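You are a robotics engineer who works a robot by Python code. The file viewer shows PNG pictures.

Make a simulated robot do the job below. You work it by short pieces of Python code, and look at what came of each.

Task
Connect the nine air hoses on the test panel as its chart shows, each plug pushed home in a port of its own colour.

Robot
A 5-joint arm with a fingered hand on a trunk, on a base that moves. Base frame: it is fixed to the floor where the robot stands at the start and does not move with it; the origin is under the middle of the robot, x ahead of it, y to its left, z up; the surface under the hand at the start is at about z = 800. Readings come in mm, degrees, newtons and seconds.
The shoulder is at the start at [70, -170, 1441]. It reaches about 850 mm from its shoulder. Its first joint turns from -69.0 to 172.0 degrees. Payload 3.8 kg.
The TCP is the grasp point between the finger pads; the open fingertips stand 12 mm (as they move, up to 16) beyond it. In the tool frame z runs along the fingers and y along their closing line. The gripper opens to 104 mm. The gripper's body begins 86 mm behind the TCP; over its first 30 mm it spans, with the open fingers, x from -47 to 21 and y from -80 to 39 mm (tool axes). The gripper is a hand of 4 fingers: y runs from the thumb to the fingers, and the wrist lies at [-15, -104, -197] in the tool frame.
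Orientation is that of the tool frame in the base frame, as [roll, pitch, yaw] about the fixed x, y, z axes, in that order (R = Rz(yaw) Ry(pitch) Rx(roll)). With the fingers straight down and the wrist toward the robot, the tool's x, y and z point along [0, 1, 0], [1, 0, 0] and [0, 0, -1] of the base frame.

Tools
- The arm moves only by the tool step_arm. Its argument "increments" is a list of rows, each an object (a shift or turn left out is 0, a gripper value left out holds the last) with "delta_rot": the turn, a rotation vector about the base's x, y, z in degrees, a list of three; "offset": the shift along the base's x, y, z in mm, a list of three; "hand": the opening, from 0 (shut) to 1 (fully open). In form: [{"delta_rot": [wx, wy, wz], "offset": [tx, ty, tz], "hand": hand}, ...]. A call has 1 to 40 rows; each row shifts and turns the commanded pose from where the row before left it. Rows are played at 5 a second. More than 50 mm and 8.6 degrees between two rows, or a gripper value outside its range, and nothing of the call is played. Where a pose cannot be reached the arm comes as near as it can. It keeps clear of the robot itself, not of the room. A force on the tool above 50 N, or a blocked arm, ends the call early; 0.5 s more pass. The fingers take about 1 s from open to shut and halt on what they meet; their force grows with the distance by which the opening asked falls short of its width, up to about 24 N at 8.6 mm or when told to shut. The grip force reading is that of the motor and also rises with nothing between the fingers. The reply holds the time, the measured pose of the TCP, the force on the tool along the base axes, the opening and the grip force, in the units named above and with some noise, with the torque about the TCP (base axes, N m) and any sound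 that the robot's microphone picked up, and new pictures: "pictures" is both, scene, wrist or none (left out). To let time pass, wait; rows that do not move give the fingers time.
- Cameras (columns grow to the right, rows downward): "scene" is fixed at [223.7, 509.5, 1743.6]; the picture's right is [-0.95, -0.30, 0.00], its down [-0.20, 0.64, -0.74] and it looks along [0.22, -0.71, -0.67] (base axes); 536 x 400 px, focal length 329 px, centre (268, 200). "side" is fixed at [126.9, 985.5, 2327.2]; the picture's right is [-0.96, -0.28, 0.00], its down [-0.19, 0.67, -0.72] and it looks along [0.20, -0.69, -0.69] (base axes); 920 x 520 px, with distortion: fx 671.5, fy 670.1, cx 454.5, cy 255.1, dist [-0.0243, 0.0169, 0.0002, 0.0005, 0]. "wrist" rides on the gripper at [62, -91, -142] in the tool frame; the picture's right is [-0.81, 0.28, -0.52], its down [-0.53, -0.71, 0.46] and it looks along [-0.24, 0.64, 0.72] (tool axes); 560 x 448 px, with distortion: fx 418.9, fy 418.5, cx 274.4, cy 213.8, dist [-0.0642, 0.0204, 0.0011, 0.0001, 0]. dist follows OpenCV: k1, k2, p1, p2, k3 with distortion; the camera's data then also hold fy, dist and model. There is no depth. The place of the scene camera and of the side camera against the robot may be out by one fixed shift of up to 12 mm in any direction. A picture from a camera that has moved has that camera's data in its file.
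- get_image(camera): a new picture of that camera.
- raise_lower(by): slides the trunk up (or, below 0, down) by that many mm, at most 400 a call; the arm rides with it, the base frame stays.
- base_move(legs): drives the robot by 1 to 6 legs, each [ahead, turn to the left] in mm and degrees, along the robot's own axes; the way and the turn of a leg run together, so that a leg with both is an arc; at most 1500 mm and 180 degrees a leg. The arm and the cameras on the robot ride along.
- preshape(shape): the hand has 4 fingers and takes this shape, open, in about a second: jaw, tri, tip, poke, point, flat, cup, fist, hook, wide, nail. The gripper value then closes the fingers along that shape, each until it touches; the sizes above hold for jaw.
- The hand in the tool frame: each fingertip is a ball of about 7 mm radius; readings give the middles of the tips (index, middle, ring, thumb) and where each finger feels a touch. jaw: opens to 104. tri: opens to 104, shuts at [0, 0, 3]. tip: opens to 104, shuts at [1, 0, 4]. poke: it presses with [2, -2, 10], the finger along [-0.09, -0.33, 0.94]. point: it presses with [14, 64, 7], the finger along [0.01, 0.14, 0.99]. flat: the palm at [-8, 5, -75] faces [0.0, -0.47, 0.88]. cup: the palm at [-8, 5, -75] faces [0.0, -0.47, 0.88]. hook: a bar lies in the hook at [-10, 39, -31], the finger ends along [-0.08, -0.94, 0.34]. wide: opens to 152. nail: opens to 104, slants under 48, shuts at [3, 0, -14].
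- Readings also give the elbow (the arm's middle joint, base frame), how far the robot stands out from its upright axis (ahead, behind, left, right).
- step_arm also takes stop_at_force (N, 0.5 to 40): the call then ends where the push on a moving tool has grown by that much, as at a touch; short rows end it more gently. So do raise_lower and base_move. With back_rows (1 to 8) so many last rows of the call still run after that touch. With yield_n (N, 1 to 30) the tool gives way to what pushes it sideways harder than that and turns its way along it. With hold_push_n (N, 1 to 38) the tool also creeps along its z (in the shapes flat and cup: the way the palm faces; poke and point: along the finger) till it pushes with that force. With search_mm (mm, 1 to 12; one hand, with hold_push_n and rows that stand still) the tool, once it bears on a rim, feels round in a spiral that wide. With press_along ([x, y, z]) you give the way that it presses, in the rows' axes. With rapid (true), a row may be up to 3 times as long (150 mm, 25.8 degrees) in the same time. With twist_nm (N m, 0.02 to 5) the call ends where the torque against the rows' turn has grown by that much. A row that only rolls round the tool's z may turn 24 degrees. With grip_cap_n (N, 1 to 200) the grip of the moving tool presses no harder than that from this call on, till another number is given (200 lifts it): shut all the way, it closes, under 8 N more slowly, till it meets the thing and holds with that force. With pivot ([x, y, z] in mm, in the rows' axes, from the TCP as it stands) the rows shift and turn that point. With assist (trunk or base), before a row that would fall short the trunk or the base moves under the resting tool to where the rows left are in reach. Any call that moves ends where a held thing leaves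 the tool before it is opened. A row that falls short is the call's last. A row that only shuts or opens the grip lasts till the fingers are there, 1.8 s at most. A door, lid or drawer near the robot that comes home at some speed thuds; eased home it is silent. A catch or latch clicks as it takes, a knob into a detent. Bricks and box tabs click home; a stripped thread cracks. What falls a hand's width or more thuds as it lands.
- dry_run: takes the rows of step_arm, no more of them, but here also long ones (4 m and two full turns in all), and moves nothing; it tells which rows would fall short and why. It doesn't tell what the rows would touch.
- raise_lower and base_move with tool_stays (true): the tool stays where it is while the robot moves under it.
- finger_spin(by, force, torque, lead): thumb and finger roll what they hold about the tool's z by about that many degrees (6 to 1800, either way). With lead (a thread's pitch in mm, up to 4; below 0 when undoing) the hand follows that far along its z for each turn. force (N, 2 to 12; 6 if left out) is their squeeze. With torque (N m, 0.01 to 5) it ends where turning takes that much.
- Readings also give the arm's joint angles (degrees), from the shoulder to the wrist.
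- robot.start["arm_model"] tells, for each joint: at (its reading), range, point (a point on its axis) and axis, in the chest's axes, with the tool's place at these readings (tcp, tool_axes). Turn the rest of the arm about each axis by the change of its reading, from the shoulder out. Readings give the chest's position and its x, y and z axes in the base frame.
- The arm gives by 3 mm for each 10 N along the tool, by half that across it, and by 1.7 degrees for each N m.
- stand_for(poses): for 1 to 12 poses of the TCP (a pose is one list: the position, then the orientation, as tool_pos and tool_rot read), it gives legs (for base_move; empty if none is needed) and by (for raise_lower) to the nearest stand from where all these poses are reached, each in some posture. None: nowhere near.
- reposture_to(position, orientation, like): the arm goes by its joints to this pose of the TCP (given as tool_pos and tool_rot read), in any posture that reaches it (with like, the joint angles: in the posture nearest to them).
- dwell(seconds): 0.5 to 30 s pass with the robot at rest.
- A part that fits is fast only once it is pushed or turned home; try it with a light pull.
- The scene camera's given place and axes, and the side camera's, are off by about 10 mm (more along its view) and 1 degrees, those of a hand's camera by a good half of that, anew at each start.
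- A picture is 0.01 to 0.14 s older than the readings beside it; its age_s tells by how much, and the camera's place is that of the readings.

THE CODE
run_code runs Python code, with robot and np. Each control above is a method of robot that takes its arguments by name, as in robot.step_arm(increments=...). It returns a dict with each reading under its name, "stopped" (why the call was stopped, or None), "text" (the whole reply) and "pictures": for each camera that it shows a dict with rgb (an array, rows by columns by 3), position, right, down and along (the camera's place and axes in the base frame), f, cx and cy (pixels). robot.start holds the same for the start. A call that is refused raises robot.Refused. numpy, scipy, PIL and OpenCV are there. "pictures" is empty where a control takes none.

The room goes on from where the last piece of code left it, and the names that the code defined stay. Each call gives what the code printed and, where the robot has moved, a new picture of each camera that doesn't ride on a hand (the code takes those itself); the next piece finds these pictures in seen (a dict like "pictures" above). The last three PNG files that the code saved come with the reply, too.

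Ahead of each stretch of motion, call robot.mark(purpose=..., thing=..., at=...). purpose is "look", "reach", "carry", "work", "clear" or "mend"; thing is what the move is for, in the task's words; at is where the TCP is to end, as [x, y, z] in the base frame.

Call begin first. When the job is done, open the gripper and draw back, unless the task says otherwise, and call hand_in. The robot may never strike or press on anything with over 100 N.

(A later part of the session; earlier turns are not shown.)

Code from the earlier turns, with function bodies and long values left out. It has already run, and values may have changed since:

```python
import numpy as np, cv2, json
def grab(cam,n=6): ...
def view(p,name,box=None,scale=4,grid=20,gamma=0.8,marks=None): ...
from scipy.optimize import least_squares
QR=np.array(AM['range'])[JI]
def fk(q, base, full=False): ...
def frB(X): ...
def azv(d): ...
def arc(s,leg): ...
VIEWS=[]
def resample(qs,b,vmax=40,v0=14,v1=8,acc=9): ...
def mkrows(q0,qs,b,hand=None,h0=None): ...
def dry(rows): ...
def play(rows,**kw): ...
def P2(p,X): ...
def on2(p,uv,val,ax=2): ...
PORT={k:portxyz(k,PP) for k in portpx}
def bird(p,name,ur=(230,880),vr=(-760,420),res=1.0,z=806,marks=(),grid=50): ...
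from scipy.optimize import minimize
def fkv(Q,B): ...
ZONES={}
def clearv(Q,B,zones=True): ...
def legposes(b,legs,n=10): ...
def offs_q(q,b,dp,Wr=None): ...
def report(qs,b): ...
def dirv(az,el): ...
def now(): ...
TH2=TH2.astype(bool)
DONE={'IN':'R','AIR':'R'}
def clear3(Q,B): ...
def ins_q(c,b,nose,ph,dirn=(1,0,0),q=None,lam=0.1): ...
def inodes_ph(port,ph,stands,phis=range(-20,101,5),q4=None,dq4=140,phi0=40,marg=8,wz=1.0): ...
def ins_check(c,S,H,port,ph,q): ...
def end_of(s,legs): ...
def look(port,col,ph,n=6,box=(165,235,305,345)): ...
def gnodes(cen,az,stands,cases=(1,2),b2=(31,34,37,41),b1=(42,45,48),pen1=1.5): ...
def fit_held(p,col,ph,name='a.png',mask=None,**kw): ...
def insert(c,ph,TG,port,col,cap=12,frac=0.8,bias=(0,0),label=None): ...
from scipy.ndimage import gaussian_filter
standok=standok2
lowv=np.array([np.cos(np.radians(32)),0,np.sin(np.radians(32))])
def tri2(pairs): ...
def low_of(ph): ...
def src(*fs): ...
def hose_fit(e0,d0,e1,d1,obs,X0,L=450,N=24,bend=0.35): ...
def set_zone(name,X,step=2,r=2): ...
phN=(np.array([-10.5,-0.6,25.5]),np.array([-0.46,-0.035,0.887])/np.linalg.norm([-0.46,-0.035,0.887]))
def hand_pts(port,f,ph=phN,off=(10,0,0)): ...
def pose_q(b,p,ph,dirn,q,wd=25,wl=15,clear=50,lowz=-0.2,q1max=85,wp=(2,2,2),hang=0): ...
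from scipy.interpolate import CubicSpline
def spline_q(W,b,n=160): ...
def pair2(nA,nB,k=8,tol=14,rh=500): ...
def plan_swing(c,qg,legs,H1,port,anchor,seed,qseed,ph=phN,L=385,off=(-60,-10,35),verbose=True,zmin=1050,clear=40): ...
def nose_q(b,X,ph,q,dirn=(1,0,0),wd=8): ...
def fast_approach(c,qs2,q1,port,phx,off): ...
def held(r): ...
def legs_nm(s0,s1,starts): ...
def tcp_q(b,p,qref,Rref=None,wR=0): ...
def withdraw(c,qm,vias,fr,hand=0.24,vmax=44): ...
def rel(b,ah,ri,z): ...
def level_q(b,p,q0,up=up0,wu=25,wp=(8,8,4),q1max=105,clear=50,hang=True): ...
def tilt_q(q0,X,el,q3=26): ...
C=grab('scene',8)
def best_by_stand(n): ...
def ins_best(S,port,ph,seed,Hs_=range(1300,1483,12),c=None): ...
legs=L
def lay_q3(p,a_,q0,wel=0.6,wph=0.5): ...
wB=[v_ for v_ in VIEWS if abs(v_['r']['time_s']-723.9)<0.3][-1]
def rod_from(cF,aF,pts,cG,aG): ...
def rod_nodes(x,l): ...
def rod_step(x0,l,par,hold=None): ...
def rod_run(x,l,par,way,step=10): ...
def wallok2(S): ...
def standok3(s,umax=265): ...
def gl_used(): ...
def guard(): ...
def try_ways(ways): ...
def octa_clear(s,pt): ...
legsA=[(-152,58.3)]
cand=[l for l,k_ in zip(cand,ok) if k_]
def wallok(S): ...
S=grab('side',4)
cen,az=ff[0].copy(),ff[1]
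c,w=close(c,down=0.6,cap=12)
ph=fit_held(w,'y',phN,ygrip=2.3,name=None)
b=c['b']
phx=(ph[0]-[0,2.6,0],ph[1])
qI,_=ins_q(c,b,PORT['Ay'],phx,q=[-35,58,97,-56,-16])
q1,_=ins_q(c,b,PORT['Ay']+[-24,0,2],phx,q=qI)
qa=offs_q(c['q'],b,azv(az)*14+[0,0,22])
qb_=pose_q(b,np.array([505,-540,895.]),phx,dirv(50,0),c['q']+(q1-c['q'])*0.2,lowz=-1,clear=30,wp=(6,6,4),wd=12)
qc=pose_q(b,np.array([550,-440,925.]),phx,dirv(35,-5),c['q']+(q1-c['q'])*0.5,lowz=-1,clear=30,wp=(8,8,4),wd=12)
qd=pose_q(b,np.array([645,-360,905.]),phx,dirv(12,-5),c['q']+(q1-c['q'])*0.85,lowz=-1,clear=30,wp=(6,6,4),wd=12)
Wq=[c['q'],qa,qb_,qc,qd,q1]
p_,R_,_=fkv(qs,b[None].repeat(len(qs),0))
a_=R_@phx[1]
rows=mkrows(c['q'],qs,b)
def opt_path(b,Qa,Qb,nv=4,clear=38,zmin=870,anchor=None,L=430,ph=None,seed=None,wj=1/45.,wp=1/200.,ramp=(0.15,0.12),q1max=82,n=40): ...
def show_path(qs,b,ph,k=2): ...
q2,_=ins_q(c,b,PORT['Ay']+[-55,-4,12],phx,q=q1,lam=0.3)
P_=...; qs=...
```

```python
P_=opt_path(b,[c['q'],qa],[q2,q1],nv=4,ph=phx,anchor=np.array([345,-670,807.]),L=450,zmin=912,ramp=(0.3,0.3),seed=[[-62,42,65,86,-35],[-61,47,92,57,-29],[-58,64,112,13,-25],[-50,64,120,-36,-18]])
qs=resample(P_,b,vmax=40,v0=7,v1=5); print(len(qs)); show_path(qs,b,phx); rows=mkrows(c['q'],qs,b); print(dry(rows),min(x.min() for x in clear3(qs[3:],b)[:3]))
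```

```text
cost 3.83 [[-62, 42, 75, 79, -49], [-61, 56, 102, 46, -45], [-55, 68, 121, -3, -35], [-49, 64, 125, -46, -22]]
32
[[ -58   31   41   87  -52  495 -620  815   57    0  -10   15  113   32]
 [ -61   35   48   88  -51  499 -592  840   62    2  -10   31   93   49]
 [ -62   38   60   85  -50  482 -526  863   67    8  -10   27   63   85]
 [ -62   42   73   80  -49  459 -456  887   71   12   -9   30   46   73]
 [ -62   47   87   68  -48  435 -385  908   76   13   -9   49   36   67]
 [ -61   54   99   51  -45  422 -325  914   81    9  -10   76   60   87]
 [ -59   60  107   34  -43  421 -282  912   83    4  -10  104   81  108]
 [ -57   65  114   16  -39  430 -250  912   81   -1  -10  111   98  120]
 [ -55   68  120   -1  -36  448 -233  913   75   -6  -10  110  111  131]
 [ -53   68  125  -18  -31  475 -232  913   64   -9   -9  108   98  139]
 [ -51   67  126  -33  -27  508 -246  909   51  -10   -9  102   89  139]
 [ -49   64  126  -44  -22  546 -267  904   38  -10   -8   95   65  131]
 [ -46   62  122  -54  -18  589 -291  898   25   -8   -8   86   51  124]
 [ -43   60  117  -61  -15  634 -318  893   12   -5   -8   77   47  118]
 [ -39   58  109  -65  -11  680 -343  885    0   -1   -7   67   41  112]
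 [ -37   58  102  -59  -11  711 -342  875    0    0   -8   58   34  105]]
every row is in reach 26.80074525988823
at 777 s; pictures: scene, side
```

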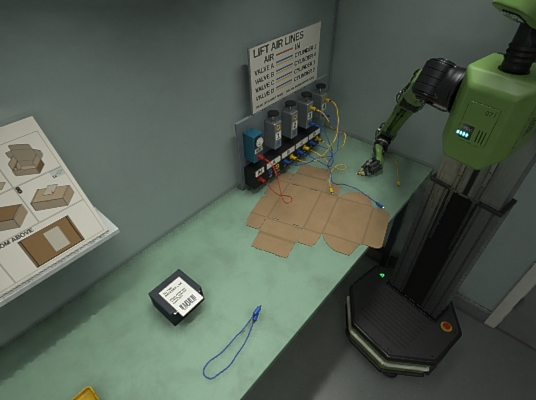

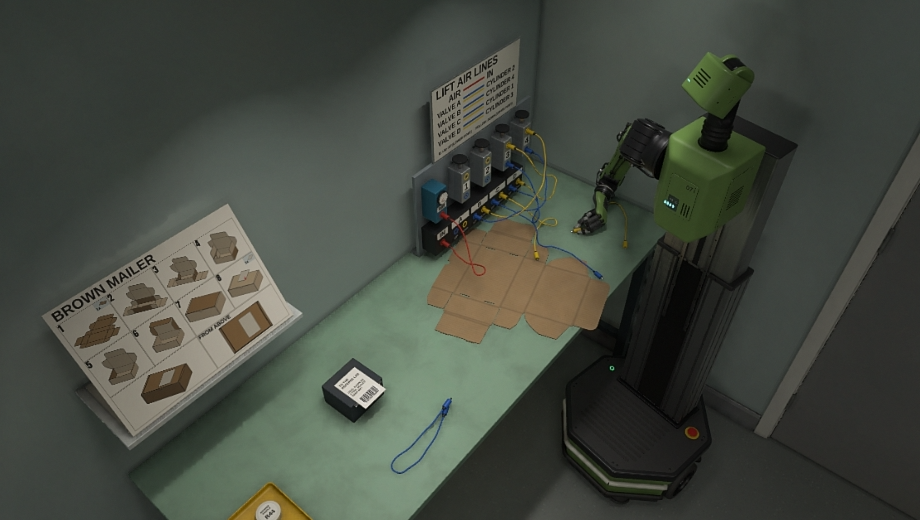

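```python
robot.mark(purpose='carry',thing='yellow plug to valve A DOWN port',at=list(frB(PORT['Ay']+[-48,0,2])))
r=play(rows,grip_cap_n=12); assert held(r)
c,w,ph,TG=look('Ay','y',phx,n=3); print(low_of(ph),r['fingertips'][0],r['fingertips'][3]); d=c['pt']+c['Rt']@ph[0]-TG; view(w,'w.png',None,1.5,grid=50)
```

```text
t 783.9 stopped: None | p [ 717.5 -340.9  872.9] q [-36.2  58.2 100.7 -57.7 -11.6] b [  85.5 -489.2   79.4 1349.6] | F [ 0.9 -0.3 -1. ] w 9.3 g 5.6 | fk err [ 1.2  0.3 -0.1] [-0.1 -0.   0.1]
    {'touch': [[-0.1, 8.7, 4.1], None, None, [0.2, -5.8, 2.7]], "joints allow a turn about the tool's z of": [0.0, 0.0]}
rings ['Ay', 'Bb'] [ 1.43  0.29 -0.13  0.05 -0.02 -0.01] max res 0.2
held n 66 rms 0.47 dr 0.2 | ahead 6.2 low -0.5 y 2.5 beta -33.5 yaw -1.1 nose [-15.4   2.   27.1]
TG [-0.3  0.   0.1] nose-port [-18.2   1.9  -1.1] dir [2.  1.8] rear [-53.3   0.7  -2.2]
-0.39108614728594576 [0.7, 12.7, 4.7] [0.0, -11.1, 3.3]
at 784 s; pictures: scene, side, a.png, w.png
```

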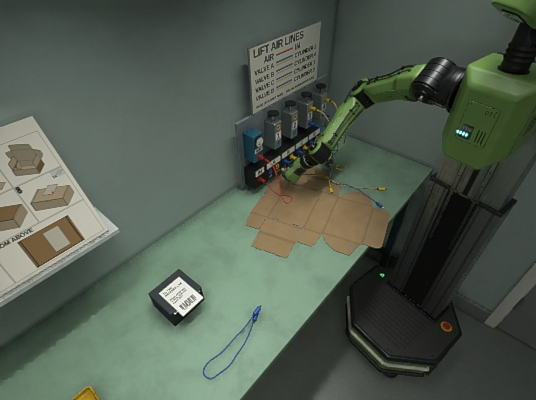

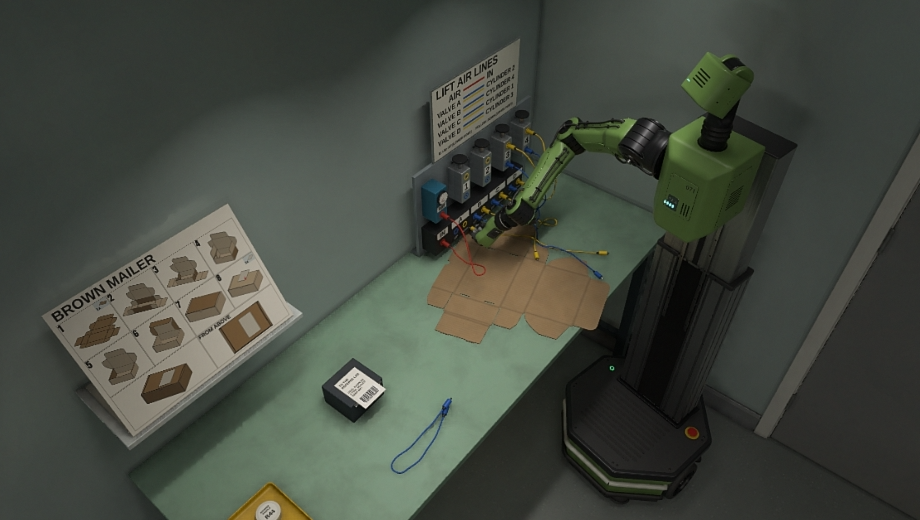

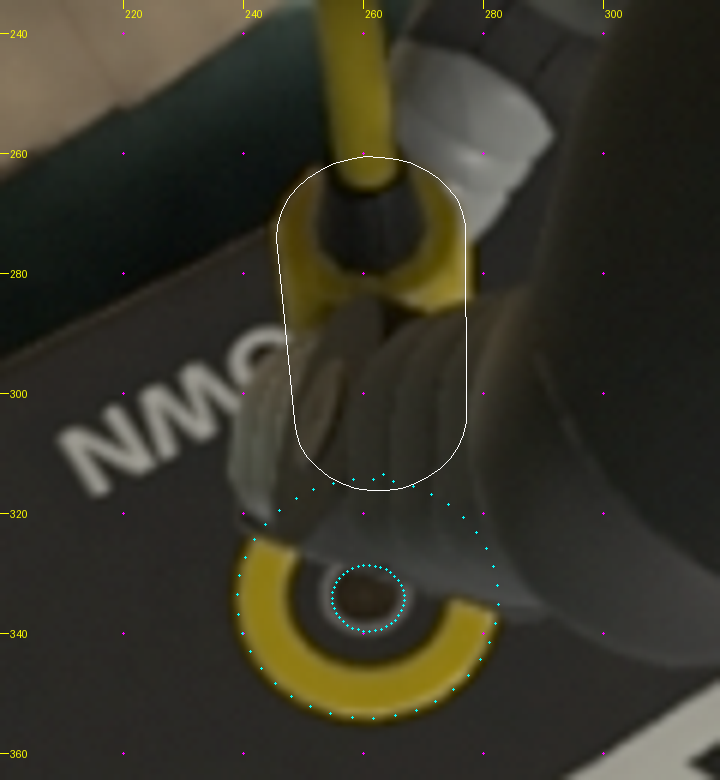

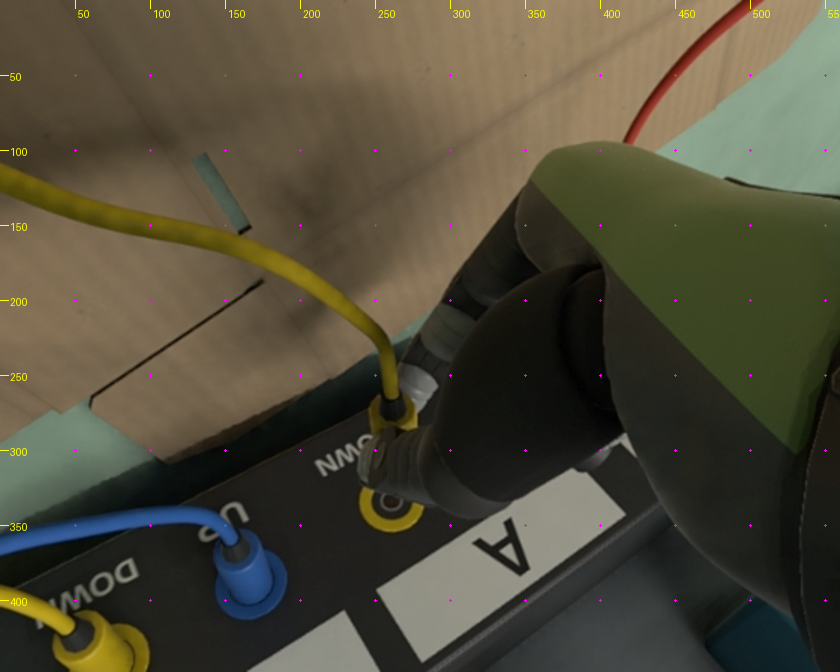

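```python
ph=fit_held(w,'y',ph,mask=TH2,name=None,ygrip=0.7); ph=fit_held(w,'y',ph,mask=TH2,name=None,ygrip=0.7); print(low_of(ph),(c['pt']+c['Rt']@ph[0]-TG).round(1))
ins_check(c,c['b'],c['b'][3],'Ay',ph,c['q'])
c,w,ph,TG,ok=insert(c,ph,TG,'Ay','y',cap=12,frac=0.9,label='yellow plug into valve A DOWN port'); print(ok)
```

```text
held n 65 rms 0.47 dr 0.1 | ahead 3.6 low -1.2 y 0.7 beta -33.6 yaw -1.1 nose [-14.6   0.2  24.6]
held n 65 rms 0.48 dr 0.1 | ahead 3.6 low -1.2 y 0.7 beta -33.6 yaw -1.1 nose [-14.6   0.2  24.5]
-1.0507036183019982 [-20.8   0.9   0.5]
1349.6 [-39.  60. 103. -56.  -4.] [-40.  63.  98. -49.   1.] [-40.  65.  94. -45.   3.] e 0.01 0.0 phi 36.3 32.1 dir [-0.  -0.1] [0.  0.1] [0. 0.] clear [27.0, 27.0, 89.0, 307.0]
end q [-40.  64.  96. -47.   1.] dir [0.2 0.2]
t 786.5 stopped: stopped in row 10: the force on the tool changed by as much as was asked; the commanded pose now lies on the row's line, as far along as the tool got | p [ 741.7 -341.5  873.6] q [-40.2  63.7  97.1 -48.5   1. ] b [  85.1 -489.1   79.4 1349.6] | F [-0.4 -0.5 -0.6] w 11.0 g 8.7 | fk err [2.2 0.7 0.5] [-0.   0.1  0.1]
    {'touch': [[0.9, 9.0, 3.2], None, None, [-0.2, -4.6, 2.7]], "joints allow a turn about the tool's z of": [0.0, 0.0], 'stopped in row 10': "the force on the tool changed by as much as was asked; the commanded pose now lies on the row's line, as far along as the tool got"}
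rings ['Bb'] [-0.01  0.67  0.05  0.02 -0.    0.04] max res 0.0
held n 67 rms 0.5 dr 0.1 | ahead 4.8 low -0.6 y 2.3 beta -34.1 yaw -1.7 nose [-15.    1.5  25.8]
TG [ 0. -0.  0.] nose-port [ 2.4  0.3 -1. ] dir [0.  0.8] rear [-32.8   0.3  -1.5]
t 788.6 stopped: None | p [ 750.9 -339.4  874.2] q [-40.4  64.8  95.2 -45.6   3. ] b [  85.4 -488.8   79.4 1348.6] | F [-12.1  -1.   -1.5] w 10.2 g 17.5 | fk err [0.8 0.1 1.3] [ 0.1 -0.1 -0. ]
    {'touch': [[2.4, 8.2, 3.1], None, None, [1.7, -6.4, 2.8]], "joints allow a turn about the tool's z of": [0.0, 0.0], 'heard': 'snap'}
rings ['Bb'] [ 0.15  0.58  0.4   0.02 -0.03  0.03] max res 0.0
held n 65 rms 0.42 dr 0.0 | ahead 2.5 low 0.7 y 2.1 beta -30.3 yaw -2.0 nose [-11.2   1.2  25.5]
SNAP nose [10.3  0.6 -2.1]
t 790.2 stopped: None | p [ 748.1 -340.7  874.6] q [-40.1  64.3  96.2 -47.5   1.9] b [  87.6 -489.5   79.4 1350.1] | F [ 4.3 -0.9 -0.2] w 10.1 g 18.2 | fk err [-0.2  0.3 -0.9] [ 0.   0.1 -0.1]
    {'mean force': [3.16, -2.65, -0.26], 'touch': [[0.7, 8.4, 2.8], None, None, [-1.6, -4.8, 3.4]], "joints allow a turn about the tool's z of": [0.0, 0.0]}
rings ['Bb'] [-0.3   0.42 -0.64  0.01  0.05  0.03] max res 0.0
held n 65 rms 0.48 dr 0.2 | ahead 4.9 low -0.5 y 2.1 beta -32.2 yaw -1.2 nose [-14.2   1.5  26.4]
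PULL [ 4.  -1.2 -0.3] nose [ 9.8 -0.1 -0.8]
True
at 790 s; pictures: scene, side, a.png
```

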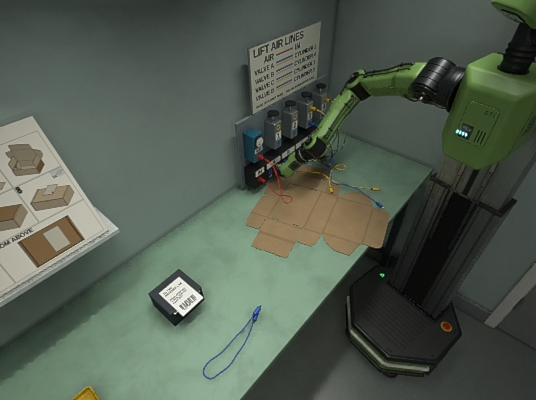

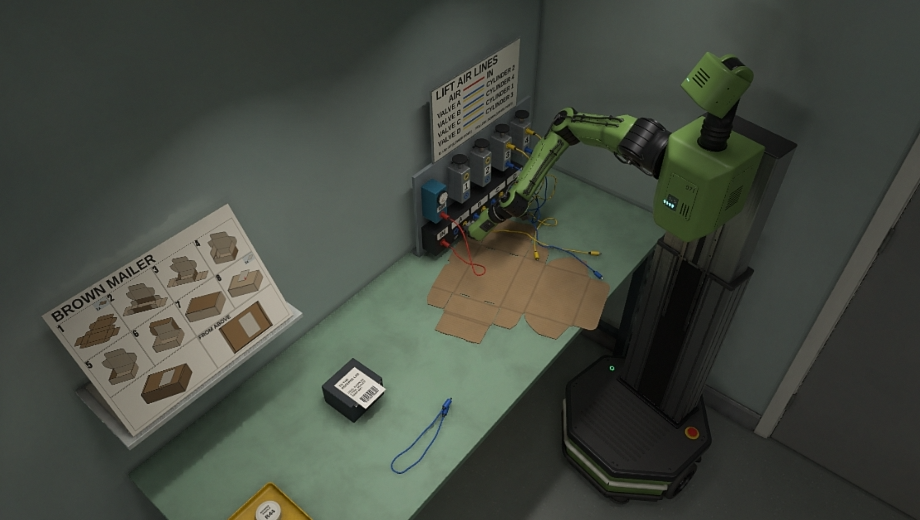

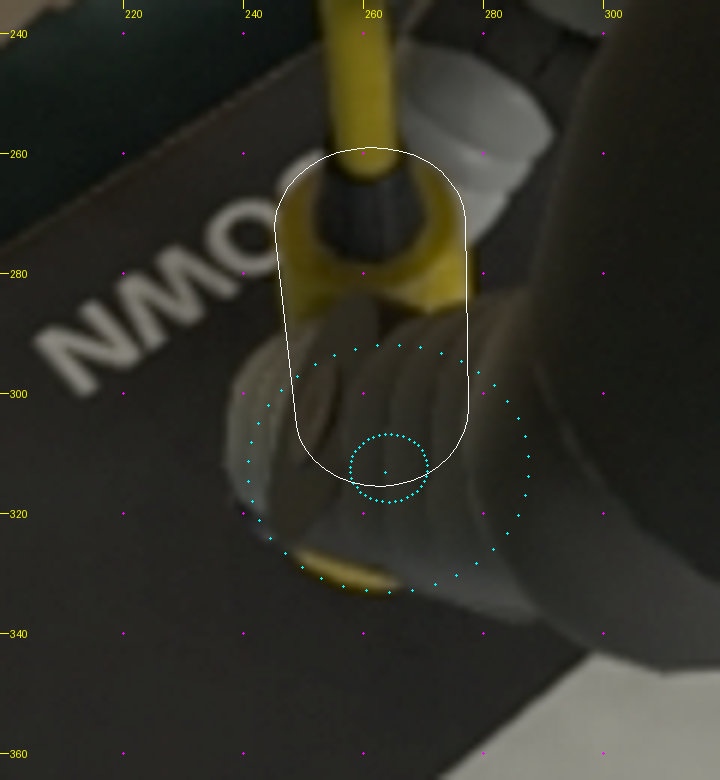

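```python
DONE.append(('Ay','Y3'))
S=grab('side',8); C=grab('scene',8)
view(S,'a.png',(425,385,470,430),20,grid=5); view(C,'b.png',(240,295,275,330),24,grid=5)
bird(S,'c.png',ur=(230,880),vr=(-720,480),res=1.0)
```

```text
Traceback (most recent call last):
  File "code468", line 1, in <module>
    DONE.append(('Ay','Y3'))
    ^^^^^^^^^^^
AttributeError: 'dict' object has no attribute 'append'
at 790 s; pictures: none, as the robot has not moved
```

```python
DONE['Ay']='Y3'
S=grab('side',8); C=grab('scene',8)
view(S,'a.png',(425,385,470,430),20,grid=5); view(C,'b.png',(240,295,275,330),24,grid=5)
bird(S,'c.png',ur=(230,880),vr=(-720,480),res=1.0)
```

```text
at 790 s; pictures: a.png, b.png, c.png
```

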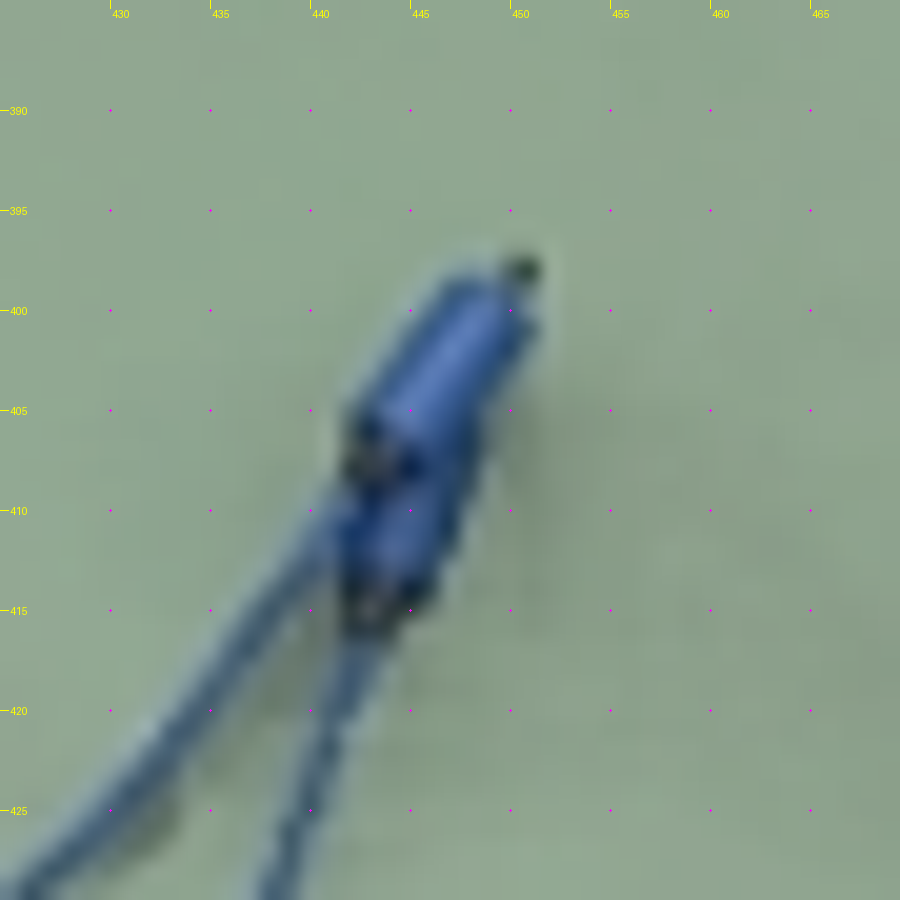

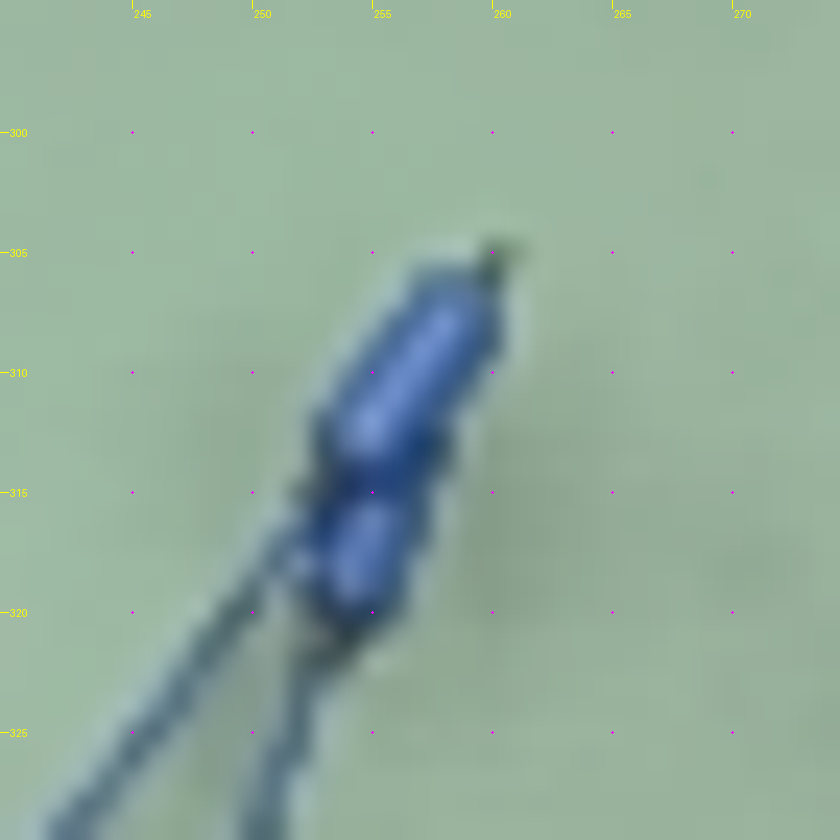

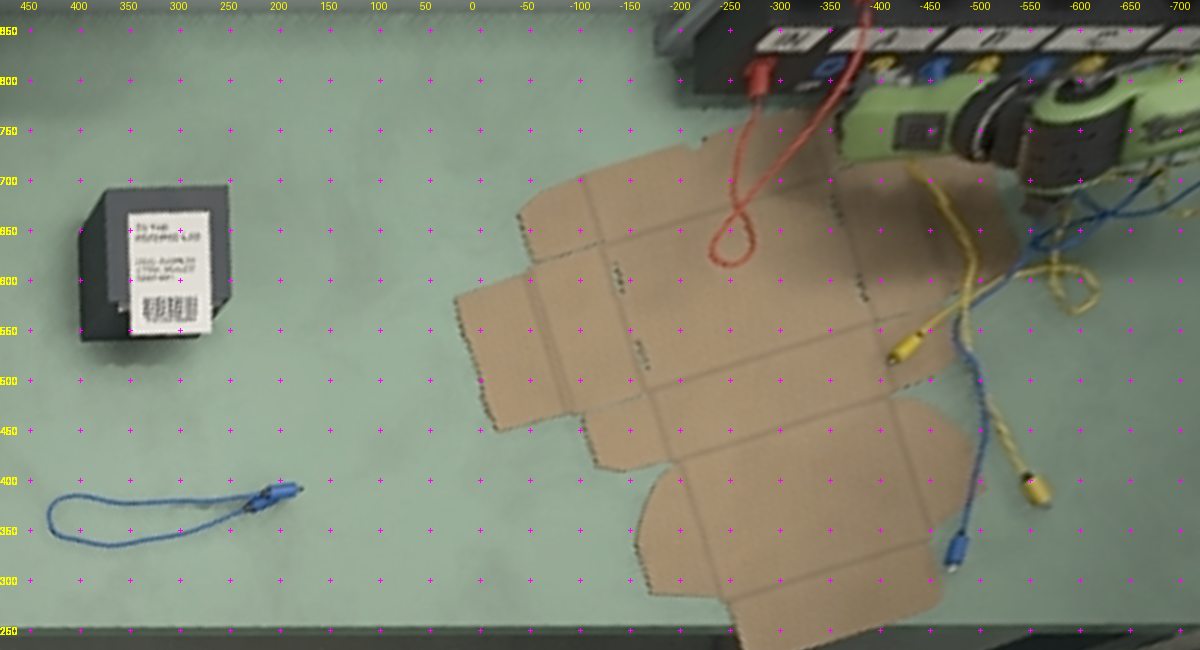

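```python
def birdarr(p,ur=(180,800),vr=(-600,100),z=802):
    vv,uu=np.meshgrid(np.arange(vr[1],vr[0],-1.),np.arange(ur[1],ur[0],-1.)); uv=P2(p,np.c_[uu.ravel(),vv.ravel(),np.full(uu.size,z)]).reshape(*uu.shape,2).astype(np.float32)
    return cv2.remap(p['rgb'],uv[...,0],uv[...,1],cv2.INTER_CUBIC).astype(float),uu,vv
def card_pose(p,x0=(0,0,-12)):
    A,uu,vv=birdarr(robot.start['pictures']['side']); Bm,_,_=birdarr(p); f=lambda I:np.clip((I[...,0]-I[...,1])/(I.sum(-1)+1)*12+0.4,0,1); fa,fb=gaussian_filter(f(A),2),gaussian_filter(f(Bm),2)
    use=((vv>-330)&(uu<700)&(uu>262)&(vv<45))&~((vv>15)&(uu>500)); U,V=uu[use][::5],vv[use][::5]; ref=fa[use][::5]; c0=np.array([607,-245.])
    def tf(x,U,V): a=np.radians(x[2]); du,dv=U-c0[0],V-c0[1]; return c0[0]+x[0]+np.cos(a)*du-np.sin(a)*dv,c0[1]+x[1]+np.sin(a)*du+np.cos(a)*dv
    from scipy.ndimage import map_coordinates
    def rs(x): u2,v2=tf(x,U,V); return map_coordinates(fb,[800-u2,100-v2],order=1,mode='nearest')-ref
    x=least_squares(rs,x0,loss='soft_l1',f_scale=0.1,diff_step=None,x_scale=[1,1,0.3]).x
    out={nm:np.round(np.array(tf(x,*pt))-pt,0) for nm,pt in dict(base=(607,-245),bbox=(497,-243),area=(535,-250),lid=(380,-260),tuck=(270,-265),corner=(232,-165)).items()}; print(x.round(1),{k_:(v_.tolist(),round(float(np.hypot(*v_)))) for k_,v_ in out.items()}); return x
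xc=card_pose(S,(-8,-18,13)); bird(S,'b.png',ur=(180,880),vr=(-620,140),res=0.8,z=802)
```

```text
[ -6.7 -17.8  13.4] {'base': ([-7.0, -18.0], 19), 'bbox': ([-4.0, -43.0], 43), 'area': ([-4.0, -34.0], 34), 'lid': ([3.0, -70.0], 70), 'tuck': ([7.0, -96.0], 96), 'corner': ([-15.0, -107.0], 108)}
at 790 s; pictures: b.png
```

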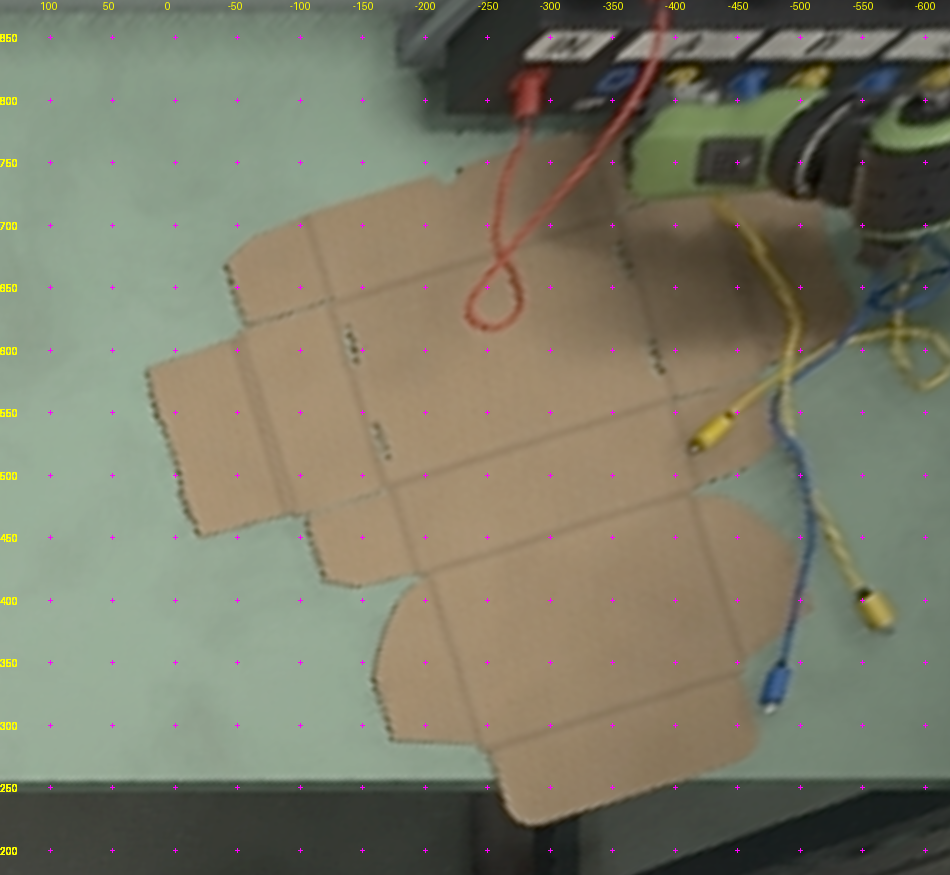

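```python
nT=tri2([(S,(450.6,398)),(C,(260.2,305.3))]); tT=tri2([(S,(442.8,407.8)),(C,(252.8,314.8))]); tL=tri2([(S,(443,415.3)),(C,(253.2,321.3))]); print(nT,tT,tL)
for z in(805,812,819): print(z,on2(S,(450.6,398),z).round(),on2(S,(442.8,407.8),z).round(),on2(S,(443,415.3),z).round(),on2(S,(445.5,408.5),z).round())
print(on2(S,(446.6,403),812.).round())
stL=np.array([(u,v,ps) for u in range(-20,261,20) for v in range(60,521,20) for ps in range(-100,126,5)],float); stL=stL[standok(stL)]
cT=np.array([389,197,812.]); nB=gnodes(cT,-80,stL,cases=(2,),b2=(30,))
for lo_ in range(-100,125,20):
    m_=(nB['S'][:,2]>=lo_)&(nB['S'][:,2]<lo_+20)
    if m_.any():
        j=np.argmin(np.where(m_,nB['cs'],99)); print(lo_,m_.sum(),nB['S'][j],nB['H'][j],nB['Q'][j].round(),nB['cs'][j].round(2),nB['hf'][j].round())
```

```text
(array([386.7, 185. , 817.6]), 0.1) (array([378.2, 226.6, 827.8]), 0.0) (array([371.7, 233.6, 806.6]), 0.3)
805 [392. 179. 805.] [388. 216. 805.] [373. 233. 805.] [381. 213. 805.]
812 [389. 182. 812.] [385. 219. 812.] [370. 236. 812.] [378. 216. 812.]
819 [386. 186. 819.] [382. 222. 819.] [367. 239. 819.] [375. 219. 819.]
[387. 201. 812.]
100 4 [-20. 220. 115.] 1356.0 [ -57.   25.   99. -106.   95.] 1.08 21.0
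120 10 [-20. 240. 120.] 1380.0 [-57.  20.  91. -99.  98.] 0.54 20.0
at 790 s; pictures: none, as the robot has not moved
```

```python
stL=np.array([(u,v,ps) for u in range(-100,261,20) for v in range(-100,861,20) for ps in range(-110,151,5)],float); stL=stL[standok(stL)]
stL=stL[octa_clear(stL,(270,778))>38]
for X,az in((cT,-80),(np.array([380,216,807.]),-64)):
  nB=gnodes(X,az,stL,cases=(2,),b2=(30,)); print(az)
  for lo_ in range(-110,150,15):
    m_=(nB['S'][:,2]>=lo_)&(nB['S'][:,2]<lo_+15)
    if m_.any():
        j=np.argmin(np.where(m_,nB['cs']+abs(nB['S'][:,1]-200)/1000,99)); print('  ',lo_,m_.sum(),nB['S'][j],nB['H'][j],nB['Q'][j].round(),nB['cs'][j].round(2),nB['hf'][j].round())
  if az==-80: nBt=nB
```

```text
-80
   -50 7 [-60. 820. -50.] 1212.0 [ 35. -12.  55. -25. -81.] 0.33 20.0
   -35 11 [-60. 840. -25.] 1244.0 [ 21.  18.  69. -26. -53.] 0.33 20.0
   -20 42 [-40. 840. -20.] 1228.0 [ 13.  27.  80. -30. -42.] 0.34 20.0
   -5 14 [-100.  840.   -5.] 1164.0 [  4.  49.  86. -39. -16.] 0.37 20.0
   85 1 [-100.  260.   95.] 1308.0 [ -58.   42.  106. -106.   87.] 2.91 21.0
   100 55 [-100.  280.  110.] 1380.0 [-57.  28.  84. -89.  93.] 1.12 20.0
   115 163 [-40. 220. 125.] 1476.0 [-40.  16.  55. -80.  96.] 0.41 20.0
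   130 9 [-60. 300. 130.] 1460.0 [-48.  11.  51. -69. 101.] 0.38 20.0
-64
   -35 12 [ 60. 480. -25.] 1476.0 [-13. -10.  59.  21. -82.] 0.18 15.0
   -20 32 [-40. 640. -20.] 1220.0 [ -6.   9. 111. -39. -61.] 0.26 15.0
   -5 21 [-100.  680.   -5.] 1124.0 [ -7.  44. 119. -53. -22.] 0.42 15.0
   115 80 [-100.  140.  125.] 1372.0 [-55.  30.  87. -93.  91.] 1.35 16.0
   130 74 [-100.  180.  140.] 1428.0 [-53.  16.  62. -75.  99.] 0.42 15.0
   145 3 [-100.  200.  145.] 1444.0 [-50.  12.  51. -67. 101.] 0.38 15.0
at 790 s; pictures: none, as the robot has not moved
```

```python
c=now()
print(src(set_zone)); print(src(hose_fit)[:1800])
cand=[(d,t) for d in np.arange(600,861,10.) for t in np.arange(24,56,1.5)]; st7=np.array([end_of(c['b'][:3],[l]) for l in cand])
for az in(-86,-80,-74):
    n=gnodes(cT,az,st7,cases=(2,),b2=(30,)); idx=[int(np.argmin(abs(st7-s).sum(1))) for s in n['S']]; tot=n['cs']+abs(n['H']-1360)/150+0.15*np.maximum(-52-n['Q'][:,0],0)+0.1*np.maximum(-102-n['Q'][:,3],0); print(az)
    for j in np.argsort(tot)[:4]: print('  ',cand[idx[j]],n['S'][j].round(),n['H'][j],n['Q'][j].round(),n['cs'][j].round(2))
```

```text
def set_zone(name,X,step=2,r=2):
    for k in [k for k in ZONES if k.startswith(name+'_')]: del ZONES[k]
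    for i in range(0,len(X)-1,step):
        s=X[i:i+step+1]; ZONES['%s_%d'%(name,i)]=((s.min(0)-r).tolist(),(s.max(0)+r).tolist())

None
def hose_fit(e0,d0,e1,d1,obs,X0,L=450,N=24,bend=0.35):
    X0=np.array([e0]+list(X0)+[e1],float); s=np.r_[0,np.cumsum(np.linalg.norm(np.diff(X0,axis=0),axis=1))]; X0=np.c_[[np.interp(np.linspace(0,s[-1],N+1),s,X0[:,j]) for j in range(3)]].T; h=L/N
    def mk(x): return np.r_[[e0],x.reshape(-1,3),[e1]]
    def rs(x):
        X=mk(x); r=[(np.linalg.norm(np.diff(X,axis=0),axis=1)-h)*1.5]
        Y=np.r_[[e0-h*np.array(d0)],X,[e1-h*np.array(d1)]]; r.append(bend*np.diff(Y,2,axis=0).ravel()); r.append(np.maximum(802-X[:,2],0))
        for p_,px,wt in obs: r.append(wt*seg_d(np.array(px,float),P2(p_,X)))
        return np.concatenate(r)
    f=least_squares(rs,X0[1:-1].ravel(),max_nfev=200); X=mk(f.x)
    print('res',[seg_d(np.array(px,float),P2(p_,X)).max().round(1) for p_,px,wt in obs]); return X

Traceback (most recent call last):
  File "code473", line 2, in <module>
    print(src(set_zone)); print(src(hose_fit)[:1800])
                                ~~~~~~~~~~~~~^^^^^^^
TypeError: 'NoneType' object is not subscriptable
at 790 s; pictures: none, as the robot has not moved
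```

```python
cand=[(d,t) for d in np.arange(600,861,10.) for t in np.arange(24,56,1.5)]; st7=np.array([end_of(c['b'][:3],[l]) for l in cand])
for az in(-86,-80,-74):
    n=gnodes(cT,az,st7,cases=(2,),b2=(30,)); idx=[int(np.argmin(abs(st7-s).sum(1))) for s in n['S']]; tot=n['cs']+abs(n['H']-1360)/150+0.15*np.maximum(-52-n['Q'][:,0],0)+0.1*np.maximum(-102-n['Q'][:,3],0); print(az)
    for j in np.argsort(tot)[:4]: print('  ',cand[idx[j]],n['S'][j].round(),n['H'][j],n['Q'][j].round(),n['cs'][j].round(2))
ZONES['pAy']=((PORT['Ay']+[-33,-7,-7]).tolist(),(PORT['Ay']+[1,7,7]).tolist())
set_zone('hAy',np.array([[735,-340,871],[705,-342,868],[675,-358,856],[645,-395,838],[615,-435,820],[570,-470,808]],float),step=1)
stI=np.array([(u,v,ps) for u in range(0,261,20) for v in range(-500,-99,20) for ps in range(0,101,5)],float); stI=stI[standok(stI)]
nAb=inodes_ph('Ab',phN,stI); print(len(nAb['S']))
for lo_ in range(0,100,15):
  for vlo,vhi in((-500,-380),(-380,-260),(-260,-90)):
    m_=(nAb['S'][:,2]>=lo_)&(nAb['S'][:,2]<lo_+15)&(nAb['S'][:,1]>=vlo)&(nAb['S'][:,1]<vhi)
    if m_.any():
        j=np.argmin(np.where(m_,nAb['cs']+abs(nAb['H']-1370)/300,99)); print('  ',lo_,m_.sum(),nAb['S'][j],nAb['H'][j],nAb['Q'][j].round(),nAb['x'][j],nAb['cs'][j].round(2),nAb['hf'][j].round(),nAb['hz'][j].round())
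for f_ in range(20,80,5):
    P_,r_=hand_pts('Ab',f_); bx=np.array([v_ for k_,v_ in ZONES.items()],float); d=np.maximum(bx[:,0]-P_[:,None],P_[:,None]-bx[:,1]); dd=np.linalg.norm(np.maximum(d,0),axis=-1)-r_[:,None]; i_,j_=np.unravel_index(dd.argmin(),dd.shape); print(f_,dd.min().round(),i_,list(ZONES)[j_],end=' | ')
```

```text
-86
   (np.float64(770.0), np.float64(36.0)) [ -9. 262. 115.] 1404.0 [-52.  19.  85. -98.  97.] 0.48
   (np.float64(760.0), np.float64(36.0)) [ -8. 252. 115.] 1412.0 [-50.  19.  83. -98.  96.] 0.49
   (np.float64(800.0), np.float64(37.5)) [-23. 289. 117.] 1420.0 [-52.  17.  77. -90.  98.] 0.45
   (np.float64(750.0), np.float64(36.0)) [ -7. 242. 115.] 1420.0 [-48.  19.  81. -98.  95.] 0.5
-80
   (np.float64(760.0), np.float64(42.0)) [-46. 242. 121.] 1428.0 [-50.  19.  74. -88.  96.] 0.45
   (np.float64(770.0), np.float64(42.0)) [-48. 251. 121.] 1420.0 [-52.  19.  76. -88.  97.] 0.45
   (np.float64(740.0), np.float64(40.5)) [-33. 225. 120.] 1412.0 [-51.  20.  81. -94.  96.] 0.57
   (np.float64(820.0), np.float64(45.0)) [-77. 293. 124.] 1436.0 [-52.  16.  62. -75.  99.] 0.41
-74
   (np.float64(810.0), np.float64(51.0)) [-113.  268.  130.] 1436.0 [-52.  16.  55. -68.  99.] 0.4
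   (np.float64(780.0), np.float64(49.5)) [-97. 244. 129.] 1436.0 [-52.  17.  61. -74.  98.] 0.42
   (np.float64(830.0), np.float64(52.5)) [-128.  282.  132.] 1436.0 [-51.  15.  48. -62.  99.] 0.43
   (np.float64(750.0), np.float64(48.0)) [-81. 219. 127.] 1436.0 [-50.  19.  66. -80.  96.] 0.43
3133
   0 5 [  40. -400.   10.] 1364.0 [  33.  -14.   44.  -29. -116.] 30 0.63 39.0 13.0
   0 61 [  80. -340.   10.] 1372.0 [  21.  -12.   65.  -39. -121.] 35 0.62 39.0 11.0
   0 149 [ 240. -260.   10.] 1348.0 [ -10.  -12.  108.  -53. -130.] 40 0.73 39.0 8.0
   15 71 [  60. -460.   25.] 1372.0 [  25.   -5.   58.  -31. -102.] 25 0.48 39.0 15.0
   15 102 [ 260. -380.   25.] 1364.0 [ -14.  -12.  107.  -40. -110.] 25 0.43 39.0 15.0
   15 314 [ 260. -220.   25.] 1364.0 [-23.  12. 115. -46. -99.] 40 0.64 38.0 9.0
   30 94 [ 100. -440.   35.] 1380.0 [ 11.   4.  78. -36. -90.] 25 0.48 38.0 15.0
   30 204 [ 180. -380.   35.] 1372.0 [ -7.   6. 100. -40. -88.] 25 0.46 39.0 15.0
   30 333 [ 240. -260.   30.] 1356.0 [-21.  13. 115. -46. -90.] 35 0.55 38.0 11.0
   45 142 [  40. -460.   45.] 1364.0 [ 16.  16.  72. -39. -81.] 30 0.6 38.0 13.0
   45 186 [ 100. -380.   45.] 1396.0 [ -2.  21.  85. -36. -74.] 30 0.67 38.0 14.0
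   45 278 [  80. -260.   50.] 1380.0 [-24.  47.  89. -20. -39.] 25 0.88 39.0 15.0
   60 140 [  20. -460.   70.] 1348.0 [-16.  51.  82. -32. -26.] 25 0.64 38.0 15.0
   60 156 [  20. -380.   70.] 1356.0 [-28.  58.  84. -34. -21.] 35 0.72 38.0 11.0
   60 224 [   0. -260.   60.] 1372.0 [-27.  57.  74. -14. -26.] 30 0.9 39.0 13.0
   75 117 [  20. -500.   85.] 1372.0 [-27.  58.  75. -36. -12.] 35 0.62 38.0 11.0
   75 120 [  20. -380.   80.] 1380.0 [-38.  60.  79. -37. -14.] 45 0.86 38.0 6.0
   75 171 [   0. -260.   85.] 1396.0 [-51.  59.  67. -30. -13.] 60 1.52 38.0 -4.0
   90 80 [   0. -500.   90.] 1364.0 [-37.  63.  71. -31.   1.] 35 0.65 38.0 11.0
   90 82 [   0. -380.   90.] 1420.0 [-38.  55.  60. -28. -14.] 50 1.03 38.0 4.0
   90 104 [   0. -240.   90.] 1404.0 [-53.  55.  61. -28. -13.] 65 1.67 38.0 -7.0
20 17.0 2 pAy | 25 17.0 8 hR_4 | 30 16.0 8 hR_4 | 35 13.0 7 hR_26 | 40 11.0 7 hR_26 | 45 8.0 6 hR_26 | 50 2.0 6 hR_26 | 55 -3.0 6 hR_26 | 60 -7.0 6 hR_26 | 65 -8.0 6 hR_26 | 70 -12.0 10 hR_4 | 75 -21.0 10 hR_6 |
at 790 s; pictures: none, as the robot has not moved
```

```python
b=c['b']; a_=np.radians(b[2]); Rb=np.array([[np.cos(a_),-np.sin(a_)],[np.sin(a_),np.cos(a_)]])
mk=[]
for z in(800,400):
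  for x,y in((-272,100),(-272,-100),(-110,100),(-110,-100)): mk.append((*P2(S,np.r_[b[:2]+Rb@[x,y],z]),'%d,%d'%(x,y)))
view(S,'a.png',(600,170,800,440),4,marks=mk,gamma=0.6)
wD=[v_ for v_ in VIEWS if abs(v_['r']['time_s']-744.8)<0.3][-1]; print('ear corner at 745 s',on2(wD,(153.5,304),802.).round(),'notch',on2(wD,(47,324),802.).round())
print('at 724 s notch',on2(wB,(391,78),802.).round())
```

```text
ear corner at 745 s [ 392. -509.  802.] notch [ 350. -453.  802.]
at 724 s notch [ 333. -438.  802.]
at 790 s; pictures: a.png
```

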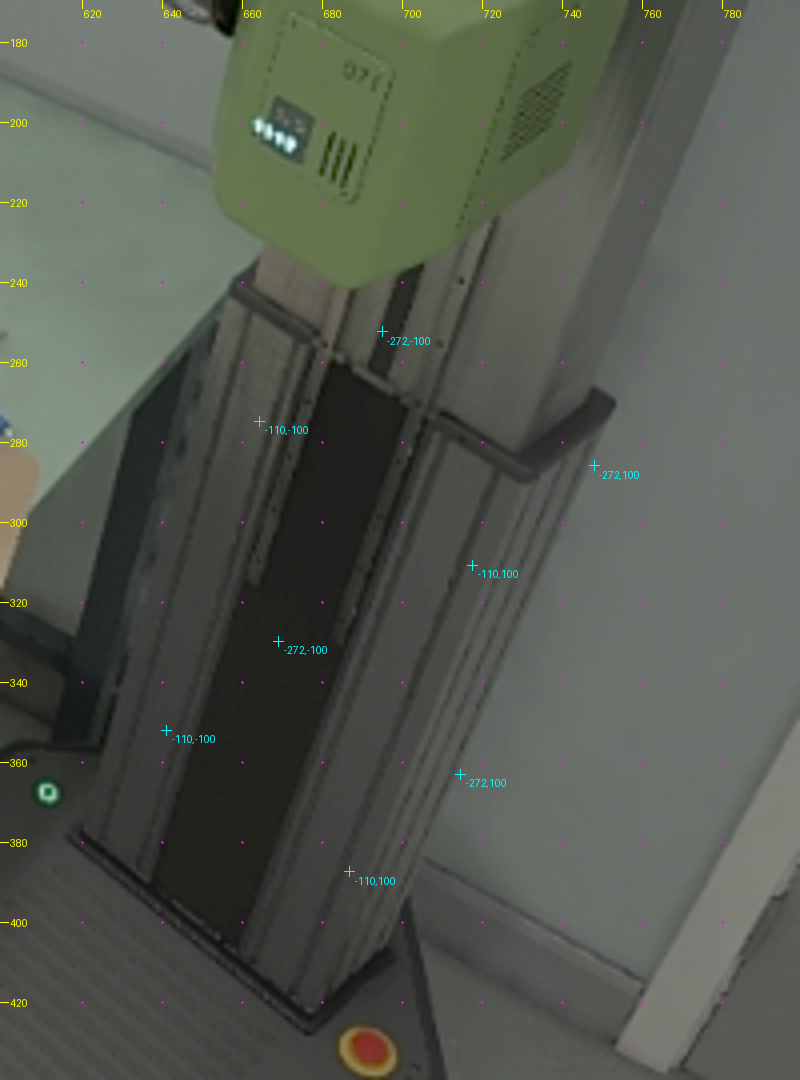

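```python
def colres(x):
    xf,y,xb_,zt,zb=x; P=lambda a,b_,z:P2(S,np.r_[b[:2]+Rb@[a,b_],z])
    return np.r_[P(xf,y,zt)-(731,287),P(xf,-y,zt)-(657,240),P(xb_,y,zt)-(753,269),P(xf,y,zb)-(677,426),P(xf,-y,zb)-(617,378),P(xb_,y,zb)-(698,409)]
f_=least_squares(colres,[-110,130,-240,880,300]); print(f_.x.round(),f_.fun.round(1))
def col_u(S_,hw=138,xf=-108,xb_=-245):
    S_=np.atleast_2d(S_); cs,sn=np.cos(np.radians(S_[:,2])),np.sin(np.radians(S_[:,2])); U=np.array([S_[:,0]+cs*x-sn*y for x in(xf,xb_) for y in(hw,-hw)]); V=np.array([S_[:,1]+sn*x+cs*y for x in(xf,xb_) for y in(hw,-hw)]); j=U.argmax(0); ar=np.arange(len(S_)); return U[j,ar],V[j,ar]
print(np.c_[col_u(legposes(np.array([132.3,-91.8,-20.8,1459]),legs)[:,:3])].round().T)
print(np.c_[col_u(legposes(np.array([181,-376.7,21.7,1459]),legsA)[:,:3])].round().T)
```

```text
[ -58.  132. -173.  962.  251.] [ 1.   1.1 -0.7 -0.7  1.9  0.6 -1.3 -0.5  1.2  0.3 -2.7 -1.2]
[[  80.   84.   89.   94.  101.  109.  118.  127.  137.  148.  148.  158.  168.  178.  188.  198.  208.  218.  228.  237.  237.  212.  184.  156.
   129.  102.   78.   58.   94.  131.]
 [  76.   87.   97.  108.  117.  126.  133.  140.  146.  151.  151.  110.   70.   29.  -12.  -52.  -93. -133. -174. -214. -214. -203. -197. -196.
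  -200. -210. -224. -519. -536. -546.]]
[[ 132.  136.  141.  147.  155.  164.  173.  184.  195.  206.]
 [-545. -556. -568. -578. -588. -596. -604. -611. -616. -620.]]
at 790 s; pictures: none, as the robot has not moved
```

```python
a2=np.radians(21.7); Rb2=np.array([[np.cos(a2),-np.sin(a2)],[np.sin(a2),np.cos(a2)]])
def colres2(x):
    xf,y,xb_,zt,zb,zt2=x; P=lambda a,b_,z:P2(S,np.r_[np.array([181,-376.6])+Rb2@[a,b_],z])
    return np.r_[colres(x[:5]),P(xf,y,zb)-(607,454),P(xb_,y,zb)-(644,463.5),P(xf,y,zt2)-(648.5,317),P(xb_,y,zt2)-(690,326)]
f_=least_squares(colres2,[-60,130,-175,960,250,1000]); print(f_.x.round(),f_.fun.round(1))
```

```text
[ -59.  133. -174.  962.  249.  965.] [ 1.2  1.2 -0.6 -0.7  2.1  0.7 -1.2 -0.3  1.2  0.6 -2.7 -1.   0.7 -0.6 -2.6 -0.9 -0.3 -0.1  2.   0.8]
at 790 s; pictures: none, as the robot has not moved
```

```python
COLP=np.array([(x,y) for x in(-59,-174) for y in np.linspace(-132,132,7)]+[(-116,132),(-116,-132)],float)
def col_clear(S_):
    S_=np.asarray(S_,float); sh=S_.shape[:-1]; s=S_.reshape(-1,S_.shape[-1]); cs,sn=np.cos(np.radians(s[:,2:3])),np.sin(np.radians(s[:,2:3])); U=s[:,:1]+cs*COLP[:,0]-sn*COLP[:,1]; V=s[:,1:2]+sn*COLP[:,0]+cs*COLP[:,1]
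    return (np.interp(V,[-430,-300,-255,-225],[253,218,218,253])-U).min(1).reshape(sh)
def wall_clear(S_):
    S_=np.asarray(S_,float); sh=S_.shape[:-1]; s=S_.reshape(-1,S_.shape[-1]); a=np.radians(s[:,2]); sn,cs=abs(np.sin(a)),abs(np.cos(a))
    ext=np.maximum.reduce([272*sn+131*cs,131*sn+272*cs,110*sn+309*cs]); return np.minimum(s[:,1]-ext+853,octa_clear(s[:,:3],(270,-778))).reshape(sh)
def standok(S_): S_=np.asarray(S_,float); return (col_clear(S_)>17)&(wall_clear(S_)>33)&(S_[...,0]<265)
def legs_nm(s0,s1,starts,tol=(3,3,0.4),cm=24):
    s0=np.array(s0[:3],float); s1=np.array(s1[:3],float); out=[]
    def poses(L):
        s=s0; P=[]
        for l in L: P+=[arc(s,(l[0]*t,l[1]*t)) for t in np.linspace(0.06,1,16)]; s=P[-1]
        return np.array(P)
    def cost(x):
        L=x.reshape(-1,2)*[100,15]; P=poses(L); v=np.maximum(cm-col_clear(P),0)**2+np.maximum(40-wall_clear(P),0)**2+np.maximum(P[:,0]-262,0)**2
        return np.hypot(L[:,0],6*L[:,1]).sum()/100+(((P[-1]-s1)/tol)**2).sum()+v.sum()/15
    for x0 in starts:
        f=minimize(cost,(np.array(x0,float)/[100,15]).ravel(),method='BFGS'); L=[(round(a,1),round(t,2)) for a,t in (f.x.reshape(-1,2)*[100,15]).tolist()]; P=poses(L); out.append((f.fun+0.7*len(L),L)); print(round(f.fun,1),L,P[-1].round(1),'col',col_clear(P).min().round(),'wall',wall_clear(P).min().round())
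    return min(out)[1]
print(col_clear(c['b'][:3]),wall_clear(c['b'][:3]))
sP=(-46,242,121)
legsB=legs_nm(c['b'],sP,[[(100,25),(640,17)],[(-30,-30),(100,50),(640,22)],[(-20,-60),(-60,0),(60,75),(680,27)],[(0,-79),(-130,0),(40,85),(680,36)],[(20,-60),(-80,20),(100,60),(650,22)],[(-100,-130),(-400,-20),(0,190)]])
```

```text
46.53566672412393 56.17744393577419
316.3 [(-30.3, 5.7), (779.5, 33.02)] [-70.6 233.7 118.1] col -7.0 wall 33.0
534.6 [(1.3, -34.94), (6.7, 46.39), (744.3, 25.65)] [-83.2 235.  116.5] col -1.0 wall 19.0
16.1 [(207.5, -40.3), (-250.4, -14.41), (36.4, 43.04), (689.5, 53.29)] [-46. 242. 121.] col 24.0 wall 65.0
17.6 [(76.7, -76.2), (-208.0, 17.1), (94.2, 47.46), (689.3, 53.28)] [-46.4 241.8 121. ] col 24.0 wall 40.0
16.9 [(222.2, -47.57), (-325.5, -4.7), (163.4, 46.26), (613.2, 47.65)] [-46.3 241.9 121. ] col 24.0 wall 56.0
67.0 [(30.3, -153.12), (-753.2, -15.52), (-88.6, 210.22)] [-45.8 241.6 120.9] col 22.0 wall 21.0
at 790 s; pictures: none, as the robot has not moved
```

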